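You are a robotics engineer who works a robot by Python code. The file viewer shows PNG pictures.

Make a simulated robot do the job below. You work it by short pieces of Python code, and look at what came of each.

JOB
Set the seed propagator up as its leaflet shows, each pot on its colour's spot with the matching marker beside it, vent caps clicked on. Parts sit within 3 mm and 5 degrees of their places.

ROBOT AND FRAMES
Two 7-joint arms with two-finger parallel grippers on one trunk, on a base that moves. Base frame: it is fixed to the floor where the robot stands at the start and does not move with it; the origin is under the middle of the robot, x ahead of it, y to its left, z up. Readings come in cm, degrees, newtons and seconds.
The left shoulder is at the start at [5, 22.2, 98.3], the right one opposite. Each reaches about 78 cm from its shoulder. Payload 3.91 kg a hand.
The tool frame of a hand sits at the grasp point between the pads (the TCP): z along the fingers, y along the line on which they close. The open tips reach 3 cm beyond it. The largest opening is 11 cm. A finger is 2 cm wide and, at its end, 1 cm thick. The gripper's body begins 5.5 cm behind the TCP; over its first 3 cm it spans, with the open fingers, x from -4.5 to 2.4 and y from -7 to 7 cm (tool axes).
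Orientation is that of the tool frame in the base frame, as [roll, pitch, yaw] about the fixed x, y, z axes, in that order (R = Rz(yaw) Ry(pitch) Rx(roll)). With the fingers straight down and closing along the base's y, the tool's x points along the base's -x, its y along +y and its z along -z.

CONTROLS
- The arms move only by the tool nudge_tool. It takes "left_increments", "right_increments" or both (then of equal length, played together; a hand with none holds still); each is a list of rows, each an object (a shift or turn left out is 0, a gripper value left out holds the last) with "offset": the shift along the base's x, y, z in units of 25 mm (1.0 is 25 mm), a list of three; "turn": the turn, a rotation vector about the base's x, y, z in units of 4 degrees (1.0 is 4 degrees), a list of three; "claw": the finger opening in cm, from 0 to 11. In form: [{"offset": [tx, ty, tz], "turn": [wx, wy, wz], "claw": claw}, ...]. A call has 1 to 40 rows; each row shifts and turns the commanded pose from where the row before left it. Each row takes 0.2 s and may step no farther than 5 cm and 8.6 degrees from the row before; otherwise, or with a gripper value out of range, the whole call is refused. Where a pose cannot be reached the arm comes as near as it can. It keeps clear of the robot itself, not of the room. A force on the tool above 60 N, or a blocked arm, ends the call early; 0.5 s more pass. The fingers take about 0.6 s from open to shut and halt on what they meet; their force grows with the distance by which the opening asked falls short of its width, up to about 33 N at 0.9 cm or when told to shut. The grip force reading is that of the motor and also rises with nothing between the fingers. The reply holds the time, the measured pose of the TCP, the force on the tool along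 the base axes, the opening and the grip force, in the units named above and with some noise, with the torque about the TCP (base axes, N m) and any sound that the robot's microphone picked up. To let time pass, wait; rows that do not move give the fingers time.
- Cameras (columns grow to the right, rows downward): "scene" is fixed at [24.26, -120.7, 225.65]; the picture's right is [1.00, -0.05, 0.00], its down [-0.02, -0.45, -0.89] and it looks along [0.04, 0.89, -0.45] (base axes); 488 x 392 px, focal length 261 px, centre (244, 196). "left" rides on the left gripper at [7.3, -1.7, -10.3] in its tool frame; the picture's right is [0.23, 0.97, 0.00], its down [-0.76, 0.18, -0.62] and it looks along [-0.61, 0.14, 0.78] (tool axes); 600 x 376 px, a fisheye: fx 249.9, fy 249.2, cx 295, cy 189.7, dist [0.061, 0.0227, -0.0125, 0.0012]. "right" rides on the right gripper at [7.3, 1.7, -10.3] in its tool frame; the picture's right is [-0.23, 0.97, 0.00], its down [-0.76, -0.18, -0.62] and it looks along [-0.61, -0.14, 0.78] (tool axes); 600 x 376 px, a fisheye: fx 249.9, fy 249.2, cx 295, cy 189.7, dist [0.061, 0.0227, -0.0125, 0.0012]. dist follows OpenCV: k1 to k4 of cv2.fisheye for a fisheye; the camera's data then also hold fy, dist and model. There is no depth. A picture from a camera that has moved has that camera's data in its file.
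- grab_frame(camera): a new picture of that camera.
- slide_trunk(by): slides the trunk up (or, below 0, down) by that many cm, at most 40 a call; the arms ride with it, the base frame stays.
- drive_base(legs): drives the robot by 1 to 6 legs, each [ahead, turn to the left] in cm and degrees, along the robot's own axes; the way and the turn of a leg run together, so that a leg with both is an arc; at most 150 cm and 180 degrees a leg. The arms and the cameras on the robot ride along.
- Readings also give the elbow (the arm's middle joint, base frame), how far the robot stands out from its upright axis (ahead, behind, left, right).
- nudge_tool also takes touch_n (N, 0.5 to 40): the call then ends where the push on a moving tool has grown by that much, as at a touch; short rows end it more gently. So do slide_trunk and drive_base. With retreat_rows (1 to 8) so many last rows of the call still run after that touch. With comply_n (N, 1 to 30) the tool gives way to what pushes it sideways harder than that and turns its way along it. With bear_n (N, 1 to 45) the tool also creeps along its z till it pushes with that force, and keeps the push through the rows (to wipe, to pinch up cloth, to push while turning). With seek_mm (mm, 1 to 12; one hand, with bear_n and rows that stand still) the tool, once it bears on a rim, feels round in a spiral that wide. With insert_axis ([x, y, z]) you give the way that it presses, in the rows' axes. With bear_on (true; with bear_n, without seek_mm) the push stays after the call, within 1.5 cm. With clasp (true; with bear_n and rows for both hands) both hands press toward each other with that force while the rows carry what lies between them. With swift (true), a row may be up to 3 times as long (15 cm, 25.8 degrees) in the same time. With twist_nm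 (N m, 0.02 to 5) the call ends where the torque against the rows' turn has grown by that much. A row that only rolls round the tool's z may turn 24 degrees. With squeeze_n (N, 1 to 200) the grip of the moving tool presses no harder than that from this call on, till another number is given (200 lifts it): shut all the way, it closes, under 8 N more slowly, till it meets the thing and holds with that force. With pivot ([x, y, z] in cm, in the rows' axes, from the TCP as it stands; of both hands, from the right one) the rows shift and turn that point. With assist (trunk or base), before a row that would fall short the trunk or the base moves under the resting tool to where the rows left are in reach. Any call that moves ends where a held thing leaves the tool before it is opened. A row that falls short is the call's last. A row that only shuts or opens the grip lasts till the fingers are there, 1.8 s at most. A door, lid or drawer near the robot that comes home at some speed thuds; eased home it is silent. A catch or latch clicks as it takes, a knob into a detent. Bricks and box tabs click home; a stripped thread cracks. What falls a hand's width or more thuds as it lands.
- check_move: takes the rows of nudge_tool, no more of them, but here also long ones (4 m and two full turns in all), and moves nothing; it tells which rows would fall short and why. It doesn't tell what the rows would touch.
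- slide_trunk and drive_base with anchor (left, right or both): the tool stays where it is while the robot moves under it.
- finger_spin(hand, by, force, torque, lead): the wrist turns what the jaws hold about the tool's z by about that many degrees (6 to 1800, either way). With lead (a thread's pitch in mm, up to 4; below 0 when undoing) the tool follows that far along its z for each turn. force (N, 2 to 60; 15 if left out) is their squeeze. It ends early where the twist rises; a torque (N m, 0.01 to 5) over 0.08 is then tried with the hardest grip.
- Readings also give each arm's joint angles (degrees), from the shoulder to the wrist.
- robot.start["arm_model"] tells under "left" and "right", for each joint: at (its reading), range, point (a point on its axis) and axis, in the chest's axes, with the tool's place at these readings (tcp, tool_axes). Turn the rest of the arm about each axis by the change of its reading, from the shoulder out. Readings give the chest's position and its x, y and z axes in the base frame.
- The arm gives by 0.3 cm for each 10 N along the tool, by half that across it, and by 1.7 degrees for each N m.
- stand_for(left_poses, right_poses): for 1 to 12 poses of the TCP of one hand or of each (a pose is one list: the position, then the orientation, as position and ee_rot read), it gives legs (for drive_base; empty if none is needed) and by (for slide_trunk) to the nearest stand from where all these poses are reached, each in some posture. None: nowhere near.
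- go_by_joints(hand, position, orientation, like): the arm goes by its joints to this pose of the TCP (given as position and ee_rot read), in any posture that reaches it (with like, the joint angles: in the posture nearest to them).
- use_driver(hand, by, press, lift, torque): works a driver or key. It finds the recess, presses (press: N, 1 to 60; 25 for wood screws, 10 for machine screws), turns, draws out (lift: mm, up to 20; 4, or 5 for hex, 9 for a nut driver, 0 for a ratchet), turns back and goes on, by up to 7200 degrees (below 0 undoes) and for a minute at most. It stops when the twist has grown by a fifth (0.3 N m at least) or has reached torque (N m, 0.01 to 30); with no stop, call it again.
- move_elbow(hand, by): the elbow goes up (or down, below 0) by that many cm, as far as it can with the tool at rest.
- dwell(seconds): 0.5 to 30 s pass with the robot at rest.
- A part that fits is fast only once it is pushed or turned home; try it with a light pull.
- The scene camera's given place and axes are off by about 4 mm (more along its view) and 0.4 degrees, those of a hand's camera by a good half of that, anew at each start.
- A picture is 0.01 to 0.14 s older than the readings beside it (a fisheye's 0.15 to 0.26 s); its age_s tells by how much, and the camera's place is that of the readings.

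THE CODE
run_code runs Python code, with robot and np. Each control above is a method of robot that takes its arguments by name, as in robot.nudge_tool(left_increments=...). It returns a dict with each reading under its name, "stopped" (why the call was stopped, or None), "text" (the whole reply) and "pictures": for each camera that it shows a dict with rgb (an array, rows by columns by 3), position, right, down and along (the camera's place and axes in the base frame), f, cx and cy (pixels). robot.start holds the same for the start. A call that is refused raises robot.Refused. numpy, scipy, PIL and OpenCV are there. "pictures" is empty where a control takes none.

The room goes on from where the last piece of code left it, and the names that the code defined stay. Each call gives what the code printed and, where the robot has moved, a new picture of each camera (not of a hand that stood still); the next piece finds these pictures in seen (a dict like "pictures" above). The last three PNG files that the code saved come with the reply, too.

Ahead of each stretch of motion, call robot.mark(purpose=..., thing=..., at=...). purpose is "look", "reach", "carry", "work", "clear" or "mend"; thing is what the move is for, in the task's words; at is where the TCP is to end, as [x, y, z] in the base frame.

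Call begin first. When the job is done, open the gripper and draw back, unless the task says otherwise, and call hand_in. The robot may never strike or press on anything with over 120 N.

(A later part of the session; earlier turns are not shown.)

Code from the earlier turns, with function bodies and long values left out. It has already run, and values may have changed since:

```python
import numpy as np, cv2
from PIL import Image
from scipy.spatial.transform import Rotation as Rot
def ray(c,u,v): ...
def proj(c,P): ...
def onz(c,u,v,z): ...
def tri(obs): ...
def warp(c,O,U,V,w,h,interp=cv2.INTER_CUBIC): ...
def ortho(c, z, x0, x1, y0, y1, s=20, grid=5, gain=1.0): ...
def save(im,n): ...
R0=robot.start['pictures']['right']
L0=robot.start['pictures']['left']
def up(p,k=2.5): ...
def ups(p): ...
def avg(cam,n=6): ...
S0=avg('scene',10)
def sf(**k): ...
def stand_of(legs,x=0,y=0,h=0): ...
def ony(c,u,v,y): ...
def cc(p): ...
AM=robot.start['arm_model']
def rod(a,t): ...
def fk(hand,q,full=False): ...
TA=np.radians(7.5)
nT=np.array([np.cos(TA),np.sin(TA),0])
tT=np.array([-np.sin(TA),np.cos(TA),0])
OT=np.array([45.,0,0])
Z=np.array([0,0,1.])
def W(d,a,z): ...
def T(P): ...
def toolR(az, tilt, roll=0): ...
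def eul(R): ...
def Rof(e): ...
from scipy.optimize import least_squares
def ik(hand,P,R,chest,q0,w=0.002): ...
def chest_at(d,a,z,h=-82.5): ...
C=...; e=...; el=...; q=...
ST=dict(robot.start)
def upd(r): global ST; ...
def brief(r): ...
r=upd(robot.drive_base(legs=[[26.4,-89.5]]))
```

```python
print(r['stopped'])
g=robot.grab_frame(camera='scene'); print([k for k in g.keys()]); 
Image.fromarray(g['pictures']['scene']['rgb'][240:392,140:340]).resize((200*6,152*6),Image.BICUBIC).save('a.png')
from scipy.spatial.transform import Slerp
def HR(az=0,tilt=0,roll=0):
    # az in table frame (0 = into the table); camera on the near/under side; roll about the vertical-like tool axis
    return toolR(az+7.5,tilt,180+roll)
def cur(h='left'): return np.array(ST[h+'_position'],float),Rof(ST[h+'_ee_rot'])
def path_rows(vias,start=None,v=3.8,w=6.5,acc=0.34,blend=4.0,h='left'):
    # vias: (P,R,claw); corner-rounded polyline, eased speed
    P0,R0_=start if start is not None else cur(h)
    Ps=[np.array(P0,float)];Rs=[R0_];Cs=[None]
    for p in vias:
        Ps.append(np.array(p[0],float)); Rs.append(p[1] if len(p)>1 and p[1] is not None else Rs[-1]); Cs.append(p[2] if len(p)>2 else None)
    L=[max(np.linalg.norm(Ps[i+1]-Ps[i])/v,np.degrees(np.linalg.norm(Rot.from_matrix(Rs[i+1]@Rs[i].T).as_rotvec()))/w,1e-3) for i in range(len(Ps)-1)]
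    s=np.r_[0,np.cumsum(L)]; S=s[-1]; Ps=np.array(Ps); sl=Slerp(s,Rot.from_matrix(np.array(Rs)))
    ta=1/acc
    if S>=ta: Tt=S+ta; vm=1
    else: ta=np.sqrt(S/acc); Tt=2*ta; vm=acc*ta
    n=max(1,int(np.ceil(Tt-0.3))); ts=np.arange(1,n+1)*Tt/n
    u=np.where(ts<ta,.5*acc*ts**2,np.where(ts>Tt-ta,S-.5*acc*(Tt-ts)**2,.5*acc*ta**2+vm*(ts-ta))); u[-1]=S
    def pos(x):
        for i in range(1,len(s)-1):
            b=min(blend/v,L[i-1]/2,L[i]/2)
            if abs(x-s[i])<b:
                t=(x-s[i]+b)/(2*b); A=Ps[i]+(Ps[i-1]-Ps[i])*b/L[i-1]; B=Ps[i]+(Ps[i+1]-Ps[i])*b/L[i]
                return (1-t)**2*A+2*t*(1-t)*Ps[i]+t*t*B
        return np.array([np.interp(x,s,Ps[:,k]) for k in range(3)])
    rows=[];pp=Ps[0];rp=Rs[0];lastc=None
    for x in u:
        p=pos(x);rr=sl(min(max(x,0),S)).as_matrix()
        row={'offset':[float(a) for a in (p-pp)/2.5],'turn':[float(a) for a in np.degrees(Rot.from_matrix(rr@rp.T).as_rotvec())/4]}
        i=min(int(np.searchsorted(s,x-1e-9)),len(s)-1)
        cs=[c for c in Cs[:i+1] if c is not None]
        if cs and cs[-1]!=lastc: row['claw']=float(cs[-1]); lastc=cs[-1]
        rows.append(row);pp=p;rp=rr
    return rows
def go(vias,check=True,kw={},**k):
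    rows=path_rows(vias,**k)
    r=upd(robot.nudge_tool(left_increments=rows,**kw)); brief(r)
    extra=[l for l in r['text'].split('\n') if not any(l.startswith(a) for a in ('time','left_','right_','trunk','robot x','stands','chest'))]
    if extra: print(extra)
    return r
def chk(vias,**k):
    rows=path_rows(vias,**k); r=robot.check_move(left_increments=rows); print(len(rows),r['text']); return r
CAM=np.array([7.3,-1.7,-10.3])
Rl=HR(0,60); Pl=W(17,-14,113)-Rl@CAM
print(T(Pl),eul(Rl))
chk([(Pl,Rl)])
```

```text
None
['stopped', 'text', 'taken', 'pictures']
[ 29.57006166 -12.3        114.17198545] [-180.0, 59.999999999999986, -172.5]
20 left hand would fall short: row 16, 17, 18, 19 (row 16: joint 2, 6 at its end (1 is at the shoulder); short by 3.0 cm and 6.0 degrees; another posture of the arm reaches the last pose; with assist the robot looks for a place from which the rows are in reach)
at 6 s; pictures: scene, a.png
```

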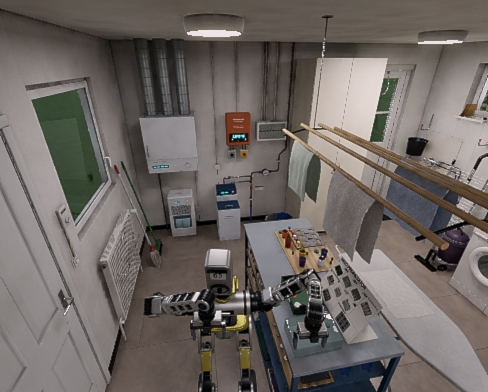

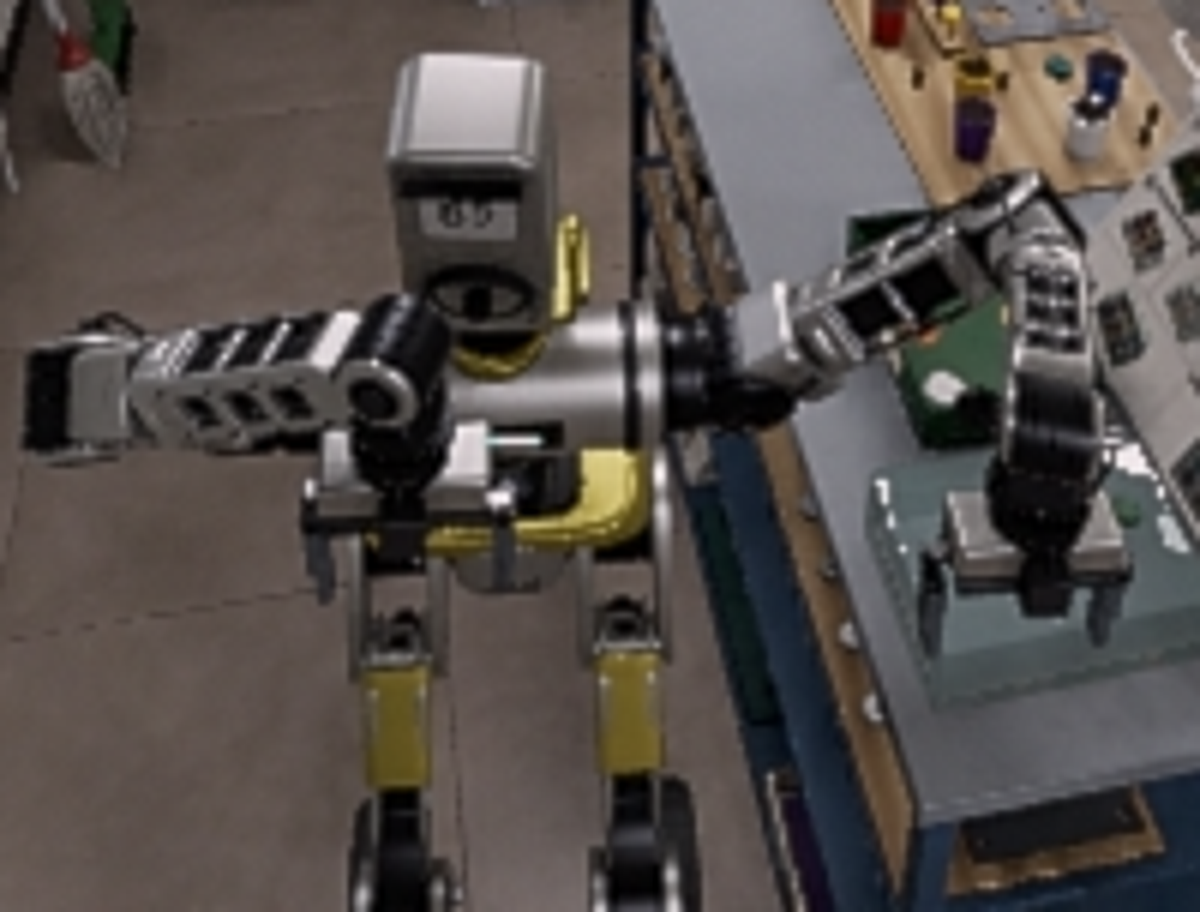

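```python
robot.mark(purpose='reach',thing='propagator parts',at=[56,2,120.3])
r=upd(robot.drive_base(legs=[[-53,3]])); print(r['text'])
print(T(list(r['robot x, y, heading'][:2])+[0]))
chk([(Pl,Rl)])
```

```text
time: 12.7
left_position: [54.85, -22.02, 120.29]
left_ee_rot: [-180.0, 0.1, 92.9]
left_contact_force: [0.2, -0.6, -0.7]
left_ft_torque: [0.05, -0.02, -0.02]
left_finger_gap: 11.0
left_finger_force: 0.1
left_joint angles: [-8.1, 130.3, 30.5, 87.8, 131.0, -106.5, 18.2]
left_elbow: [60.45, 4.63, 129.63]
right_position: [12.87, -22.06, 127.33]
right_ee_rot: [-180.0, 0.0, 92.8]
right_contact_force: [-0.2, -1.2, 0.0]
right_ft_torque: [0.04, 0.01, 0.02]
right_finger_gap: 11.01
right_finger_force: 0.1
right_joint angles: [139.9, 15.4, -87.7, 73.6, -44.7, 115.3, -110.1]
right_elbow: [-11.27, -13.0, 132.73]
trunk travel left (down, up): [-34.5, 13.8]
robot x, y, heading: [15.59, 11.82, -87.3]
stands out: [40.4, 29.3, 51.3, 34.5]
chest position: [15.99, 11.89, 110.21]
chest axes: [[0.0502, -0.9987, 0.0], [0.9987, 0.0502, 0.0], [0.0, 0.0, 1.0]]
stops so far: 1
stopped in leg 1: the robot was blocked (the scanner: something stands in the base's way); the commanded pose is now the measured one
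[-27.61557378  15.55765357   0.        ]
20 every row is in reach
at 13 s; pictures: scene, right, left
```

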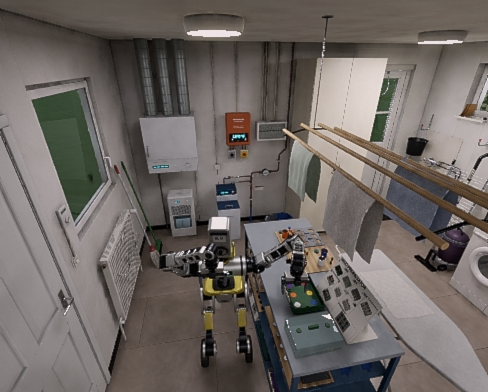

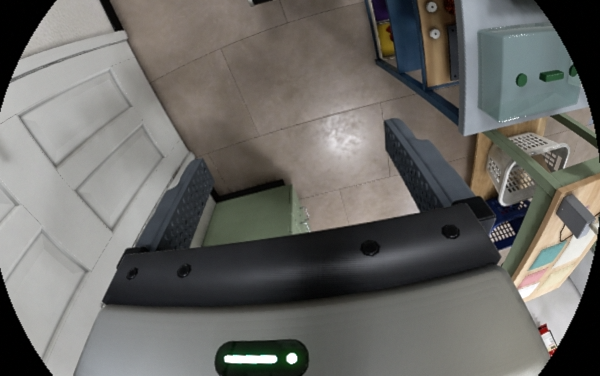

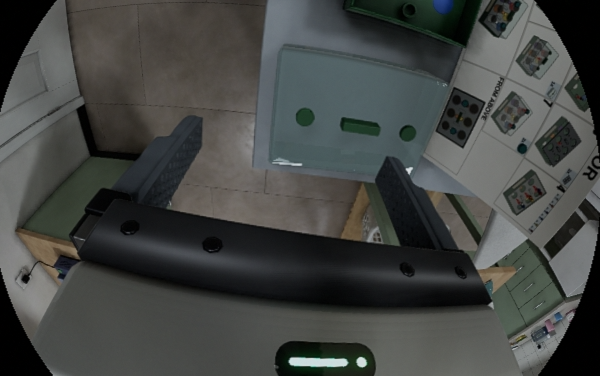

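```python
def avg(cam,n=6):
    fr=[robot.grab_frame(camera=cam)['pictures'][cam] for _ in range(n+1)][1:]
    c=dict(fr[-1]); c['rgb']=np.clip(np.mean([f['rgb'].astype(float) for f in fr],0)+.5,0,255).astype(np.uint8)
    for k in('position','right','down','along'): c[k]=np.mean([f[k] for f in fr],0)
    M=np.stack([c['right'],c['down'],c['along']],1); U,_,Vt=np.linalg.svd(M); M=U@Vt
    c['right'],c['down'],c['along']=M.T
    c['spread']=np.std([f['position'] for f in fr],0)
    return c
PIC={}
PIC['lid0']=avg('left',8); PIC['lid0R']=avg('right',8); print(PIC['lid0']['spread'])
robot.mark(purpose='look',thing='leaflet',at=[float(a) for a in Pl])
go([(Pl,Rl)])
PIC['leaf1']=avg('left',10)
def gam(im,g=0.7): return (255*(im/255.)**g).astype(np.uint8)
def big(c,k=2.5,g=0.75,rot=True):
    im=cv2.resize(gam(c['rgb'],g),None,fx=k,fy=k,interpolation=cv2.INTER_CUBIC)
    return im[::-1,::-1].copy() if rot else im
save(big(PIC['leaf1']),'a.png')
```

```text
[0.00000000e+00 1.77635684e-15 0.00000000e+00]
t 16.9 stop None | T [ 29.46 -12.23 114.17] rot [-179.5, 59.7, -171.9] F [-0.6, 0.3, 0.3] gap 11.0 0.0 | q [36.3, 128.6, -29.5, 123.8, 64.6, -99.7, 103.4] elb [ 19.  16. 125.]
["left joints allow a turn about the tool's z of: [280.0, -80.0]", 'stops so far: 1']
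at 17 s; pictures: scene, left, a.png
```

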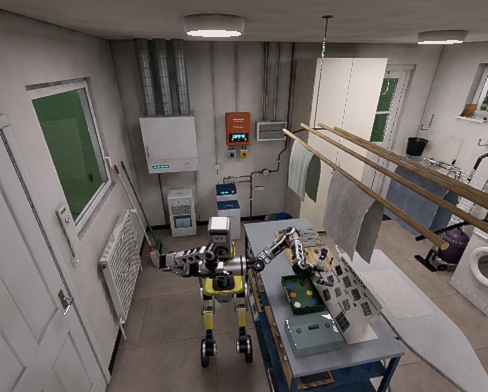

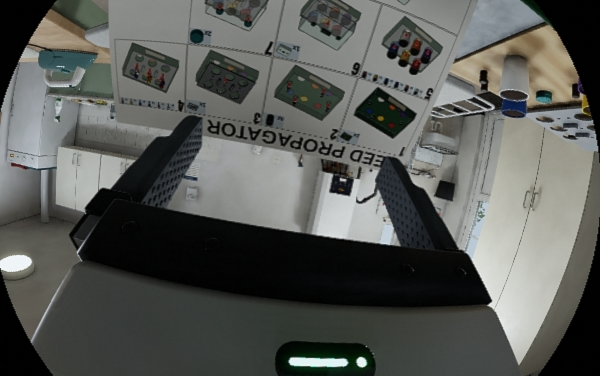

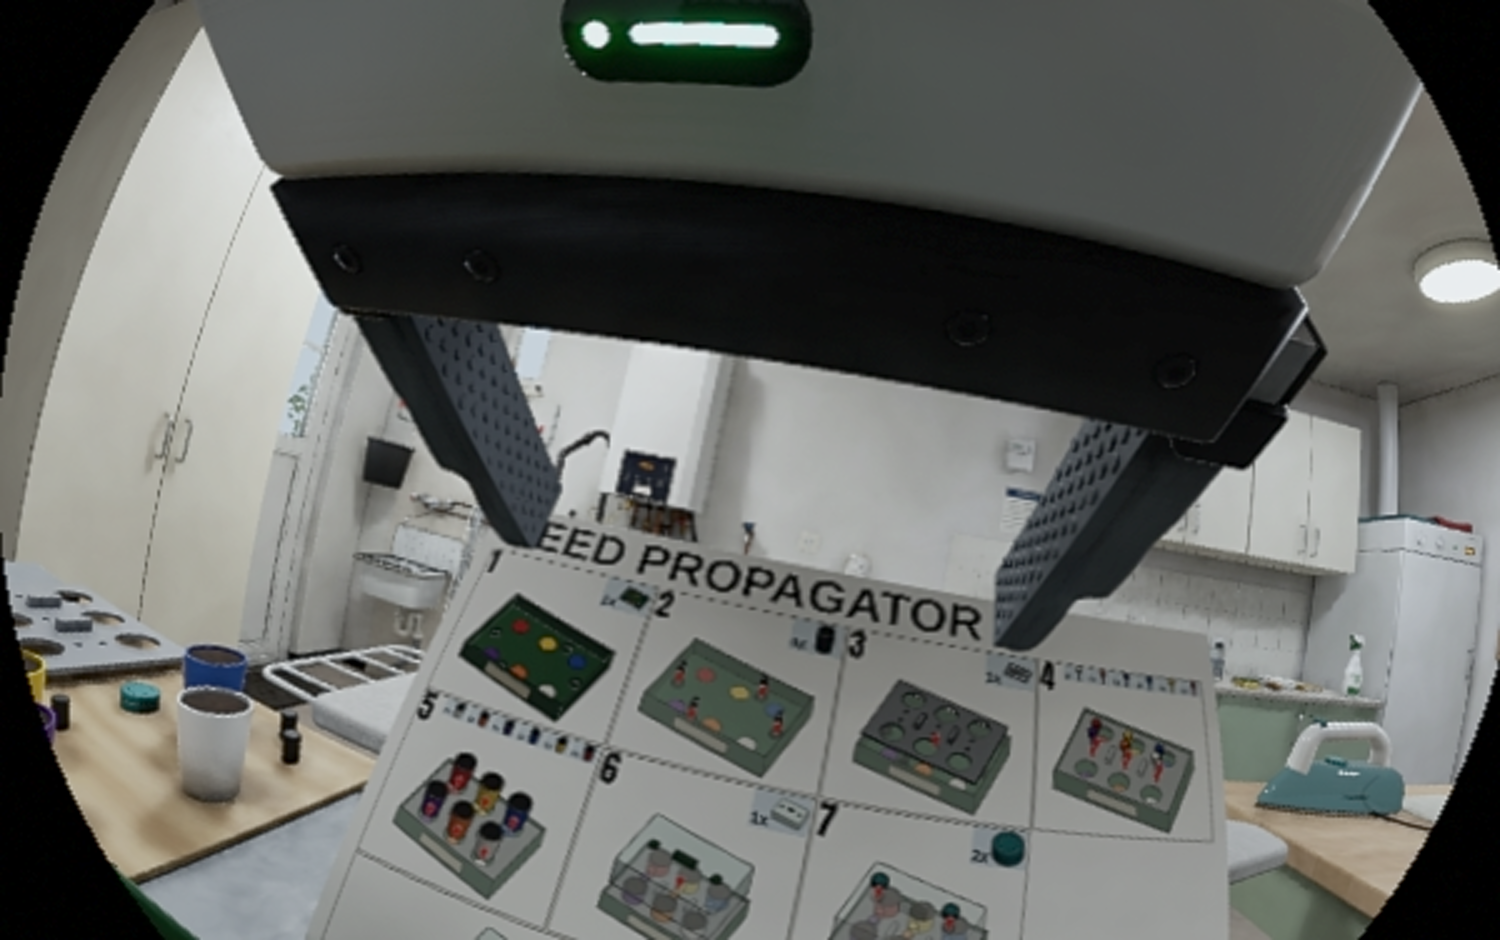

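```python
def ub(p,k=2.5): return (599-((p[0]+.5)/k-.5),375-((p[1]+.5)/k-.5))
A=PIC['leaf1'];B=PIC['lid0']
for nm,a,b in [('capicon',ub((1008,849)),(522,148.5)),('topright',ub((1213,634)),(541,247))]:
    P,e=tri([(A,*a),(B,*b)]); print(nm,T(P),e)
def leaf(c,a0,a1,s0,s1,s=40,g=0.8,d0=35.5,lean=27):
    upv=np.sin(np.radians(lean))*nT+np.cos(np.radians(lean))*Z
    O=W(d0,a1,86)+upv*s1
    im=warp(c,O,-tT/s,-upv/s,int((a1-a0)*s),int((s1-s0)*s),cv2.INTER_LANCZOS4)
    im=np.clip(im.astype(float)*1.5,0,255).astype(np.uint8)
    return im
save(leaf(A,-38,12,5,33,30),'a.png')
save(leaf(A,-14,10,8,30,60),'b.png')
save(leaf(A,-37,-13,8,30,60),'c.png')
```

```text
capicon [ 45.16107511 -24.79623101 101.1242983 ] [0.119751623548656, 0.11975162354865866]
topright [ 50.50303015 -36.16725866 112.56195138] [0.27089658870442085, 0.2708965887044132]
at 17 s; pictures: a.png, b.png, c.png
```

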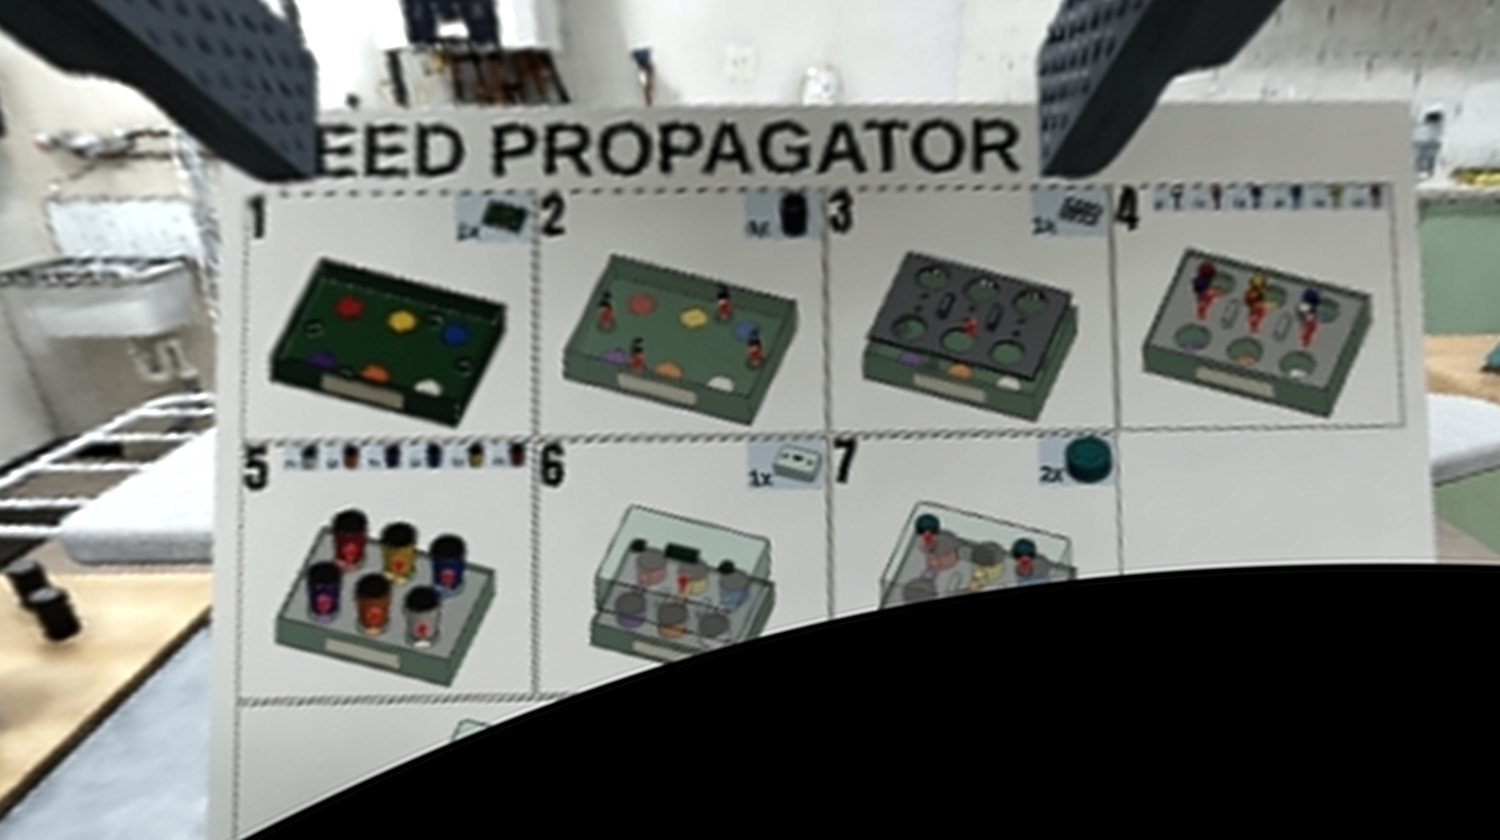

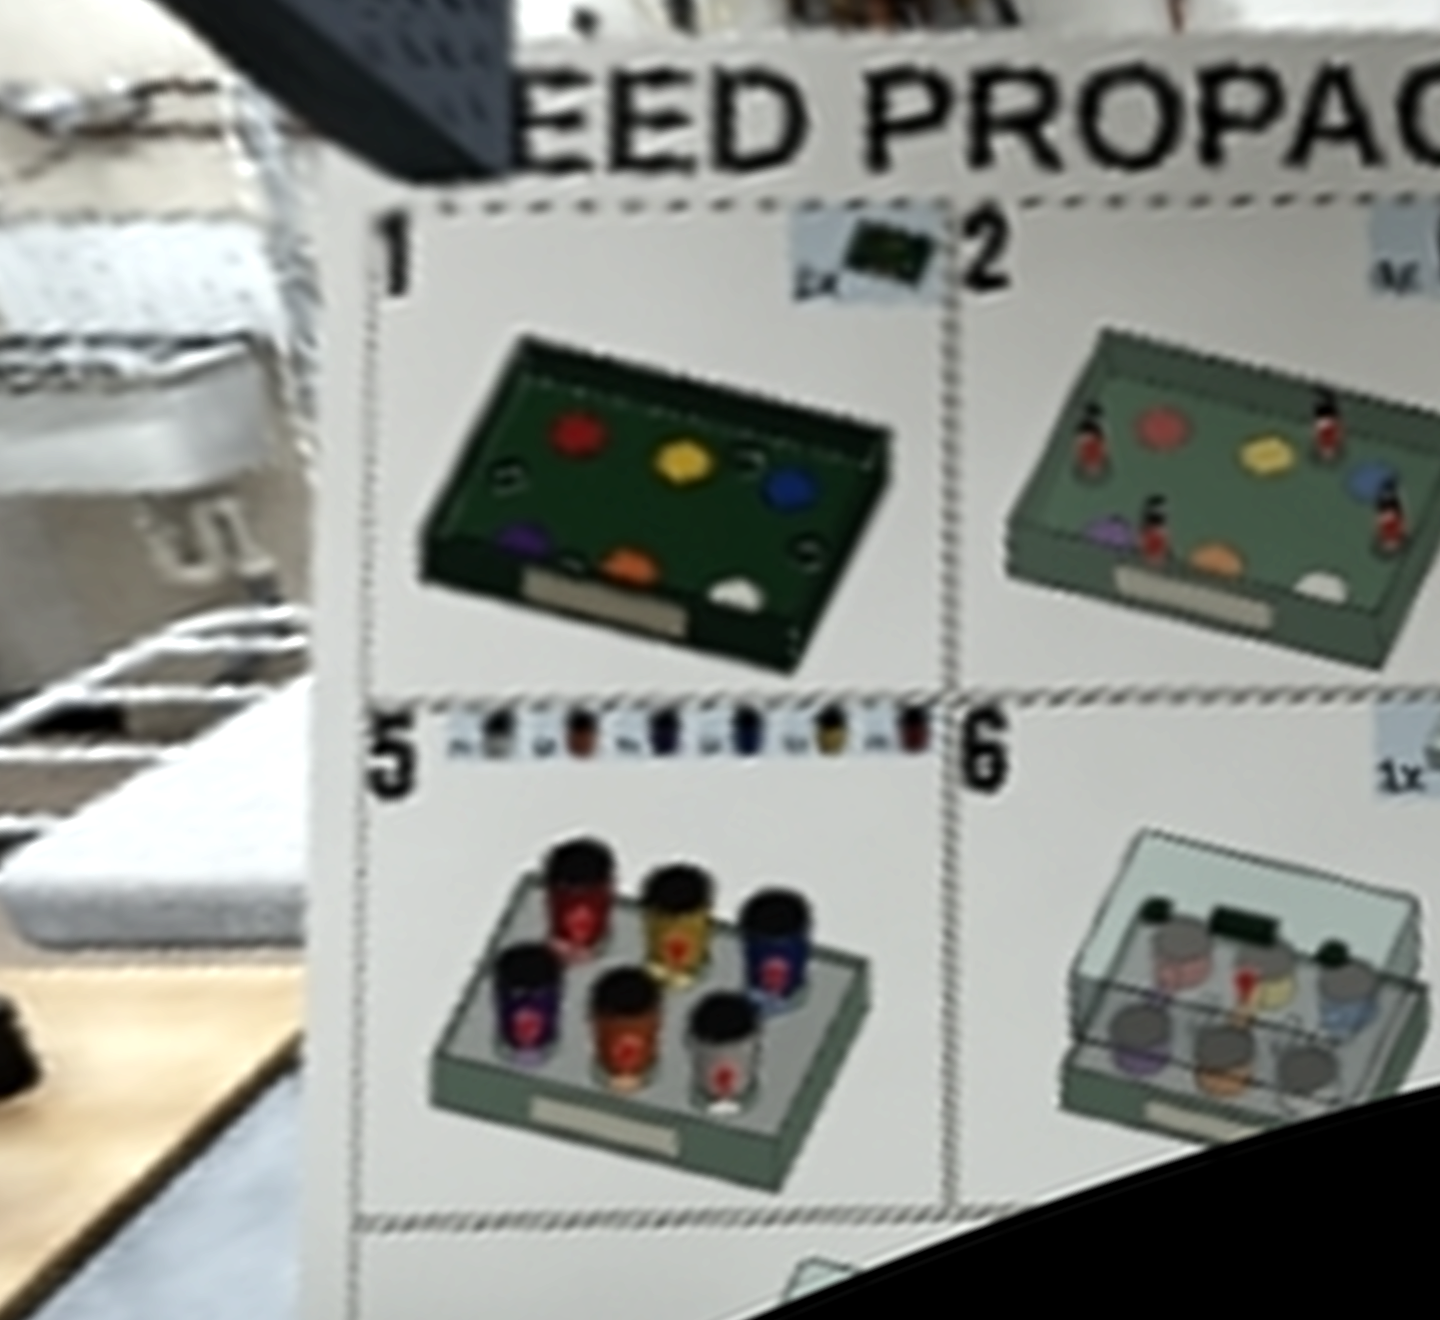

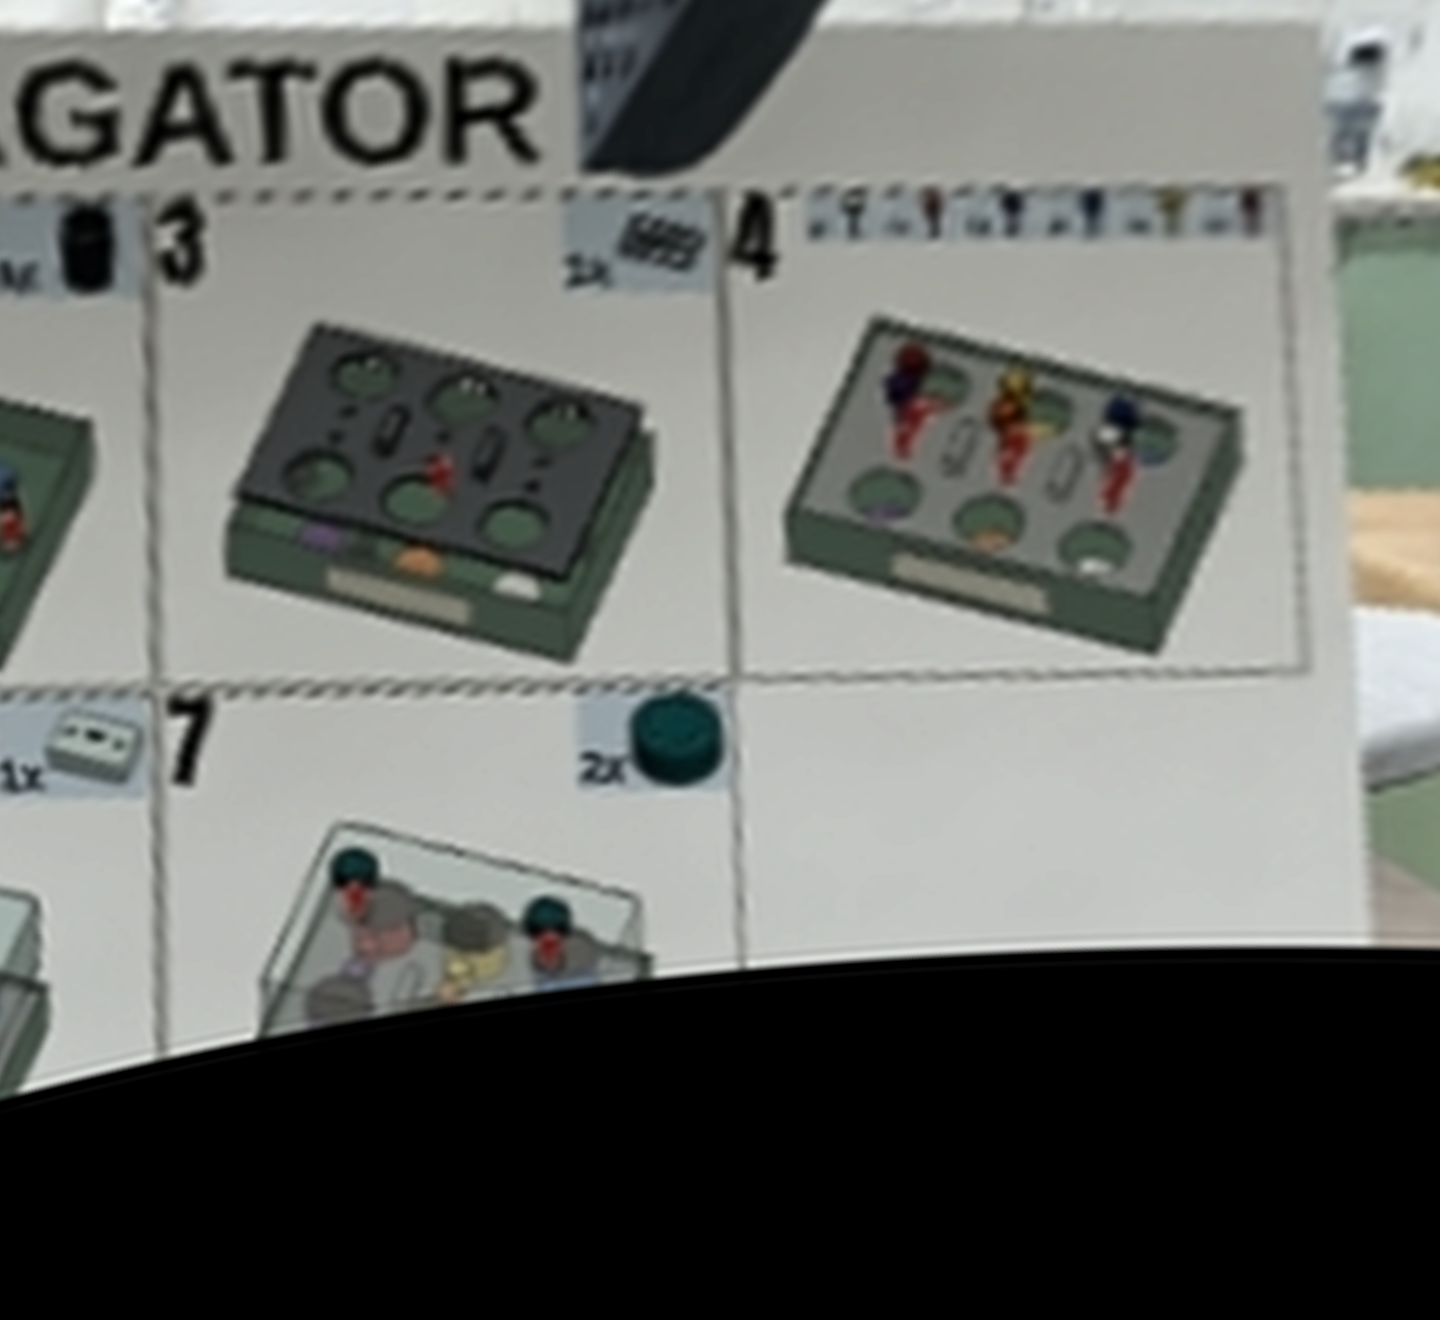

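```python
R2=HR(0,30); P2=W(16,-13,111)-R2@CAM
print(T(P2)); 
if 'every row' in chk([(P2,R2)])['text']:
    robot.mark(purpose='look',thing='leaflet',at=[float(a) for a in P2])
    go([(P2,R2)])
    PIC['leaf2']=A=avg('left',10)
    save(big(A),'a.png')
    save(leaf(A,-37,9,-1,18,32,d0=36.8),'b.png')
    save(leaf(A,-32,-16,-1,11,90,d0=36.8),'c.png')
```

```text
[ 27.47198545 -11.3        105.72993834]
8 every row is in reach
t 19.0 stop None | T [ 27.69 -11.41 105.63] rot [179.6, 30.3, -173.1] F [-0.7, -0.8, -0.1] gap 11.0 0.1 | q [47.8, 124.2, -41.7, 118.9, 84.8, -93.5, 97.8] elb [ 21.  17. 122.]
["left joints allow a turn about the tool's z of: [270.0, -70.0]", 'stops so far: 1']
at 19 s; pictures: scene, left, a.png, b.png, c.png
```

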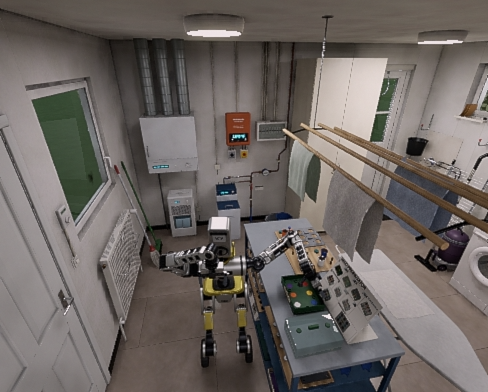

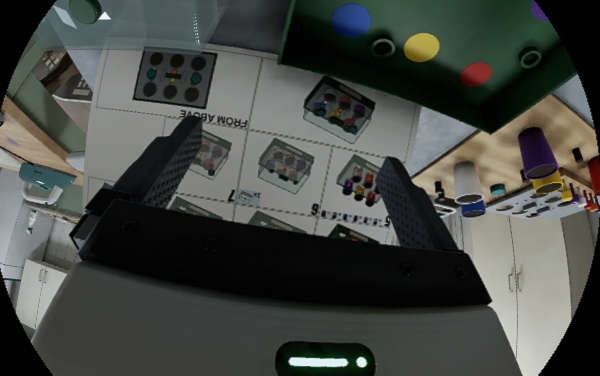

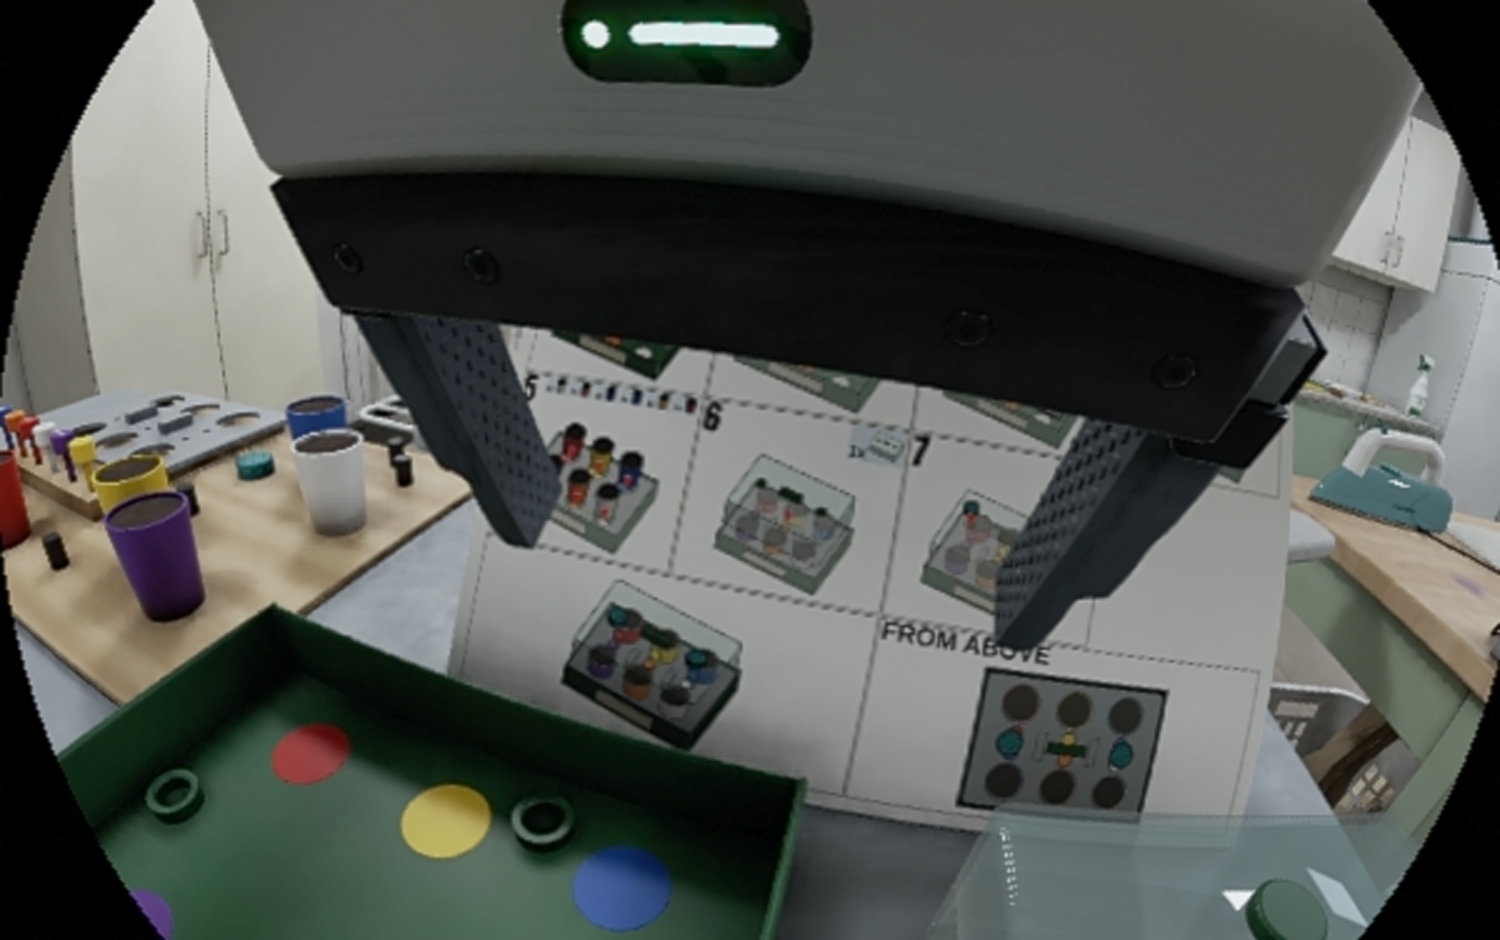

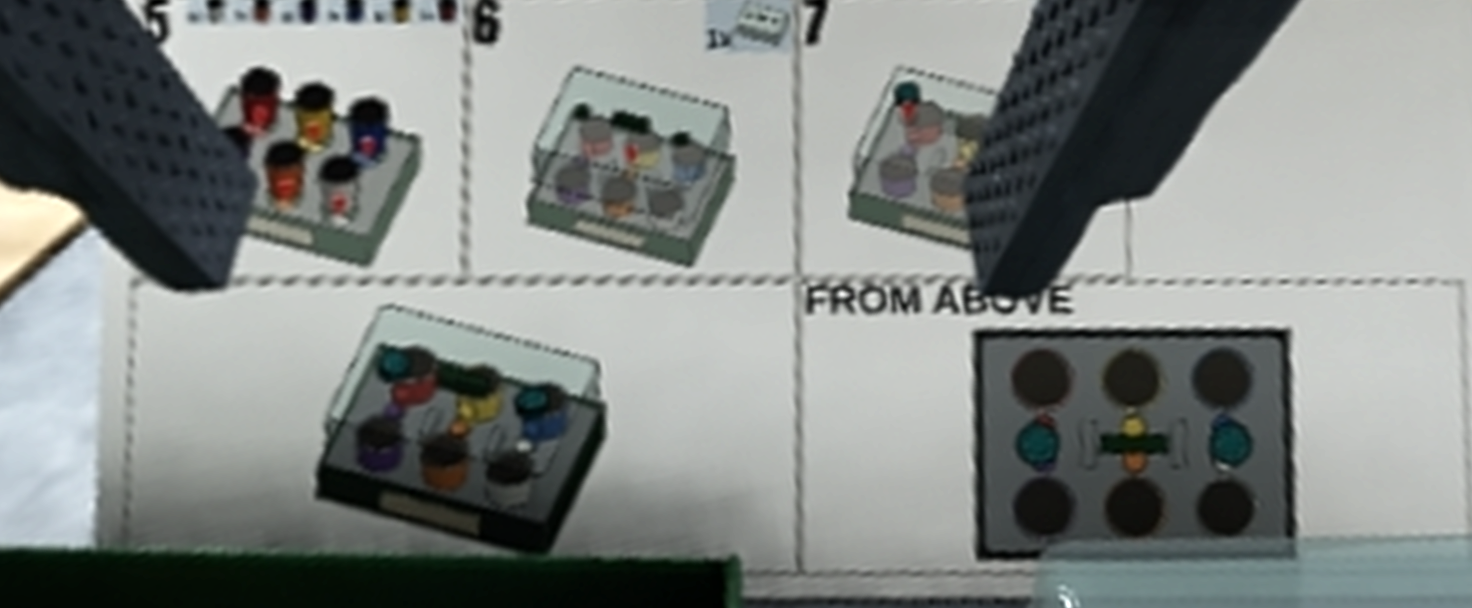

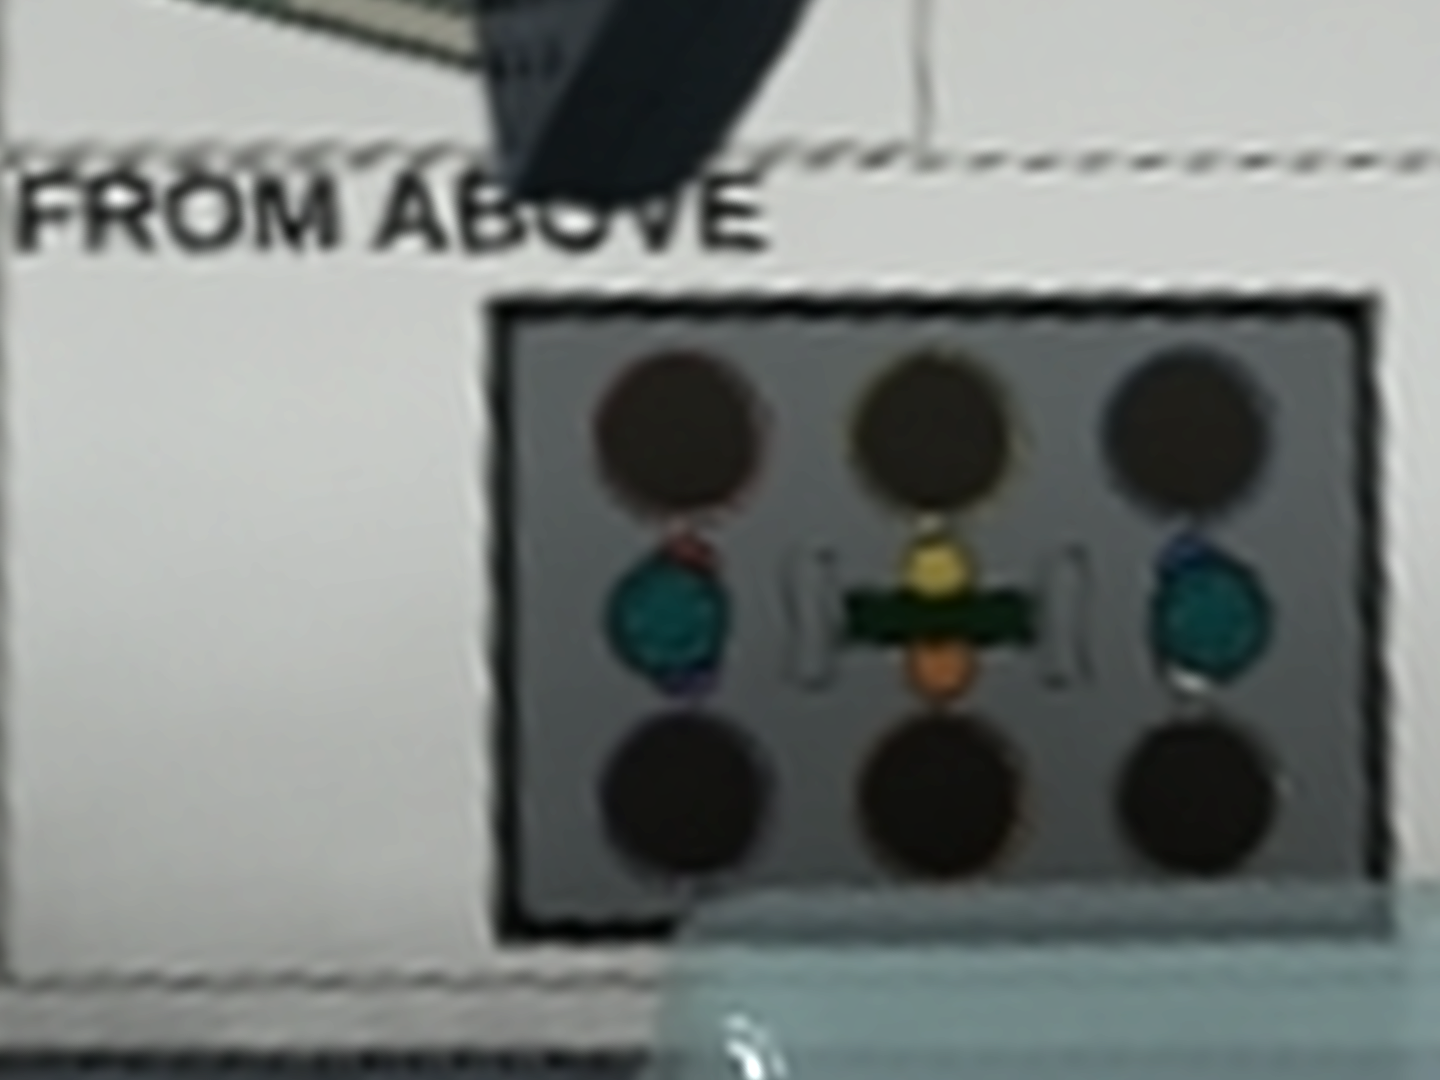

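```python
R3=HR(0,0); P3=W(21.5,3,105)
if 'every row' in chk([(P3,R3)])['text']:
    robot.mark(purpose='reach',thing='posts',at=[float(a) for a in P3])
    go([(P3,R3)])
    PIC['tray1']=A=avg('left',10)
    save(big(A),'a.png')
def orthoT(c,z,d0,d1,a0,a1,s=30,grid=5,g=0.7):
    im=warp(c,W(d1,a1,z),-tT/s,-nT/s,int((a1-a0)*s),int((d1-d0)*s))
    im=gam(im,g).copy()
    if grid:
        for x in np.arange(np.ceil(d0/grid)*grid,d1,grid):
            r=int(round((d1-x)*s)); cv2.line(im,(0,r),(12,r),(255,255,0),1); cv2.putText(im,'%g'%x,(14,r+4),0,0.45,(255,255,0),1)
            for y in np.arange(np.ceil(a0/grid)*grid,a1,grid):
                cv2.circle(im,(int(round((a1-y)*s)),r),1,(0,255,255),-1)
        for y in np.arange(np.ceil(a0/grid)*grid,a1,grid):
            r=int(round((a1-y)*s)); cv2.line(im,(r,0),(r,12),(255,255,0),1); cv2.putText(im,'%g'%y,(r-8,26),0,0.45,(255,255,0),1)
    return im
save(orthoT(A,86.5,10,40,-17,20,36),'b.png')
```

```text
8 every row is in reach
t 21.0 stop None | T [ 21.4    3.   105.07] rot [-179.9, 0.2, -172.3] F [-0.1, 0.5, -0.8] gap 11.0 0.0 | q [74.6, 147.1, -58.2, 124.6, 114.2, -100.8, 78.3] elb [ 14.  30. 118.]
["left joints allow a turn about the tool's z of: [250.0, -90.0]", 'stops so far: 1']
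at 21 s; pictures: scene, left, a.png, b.png
```

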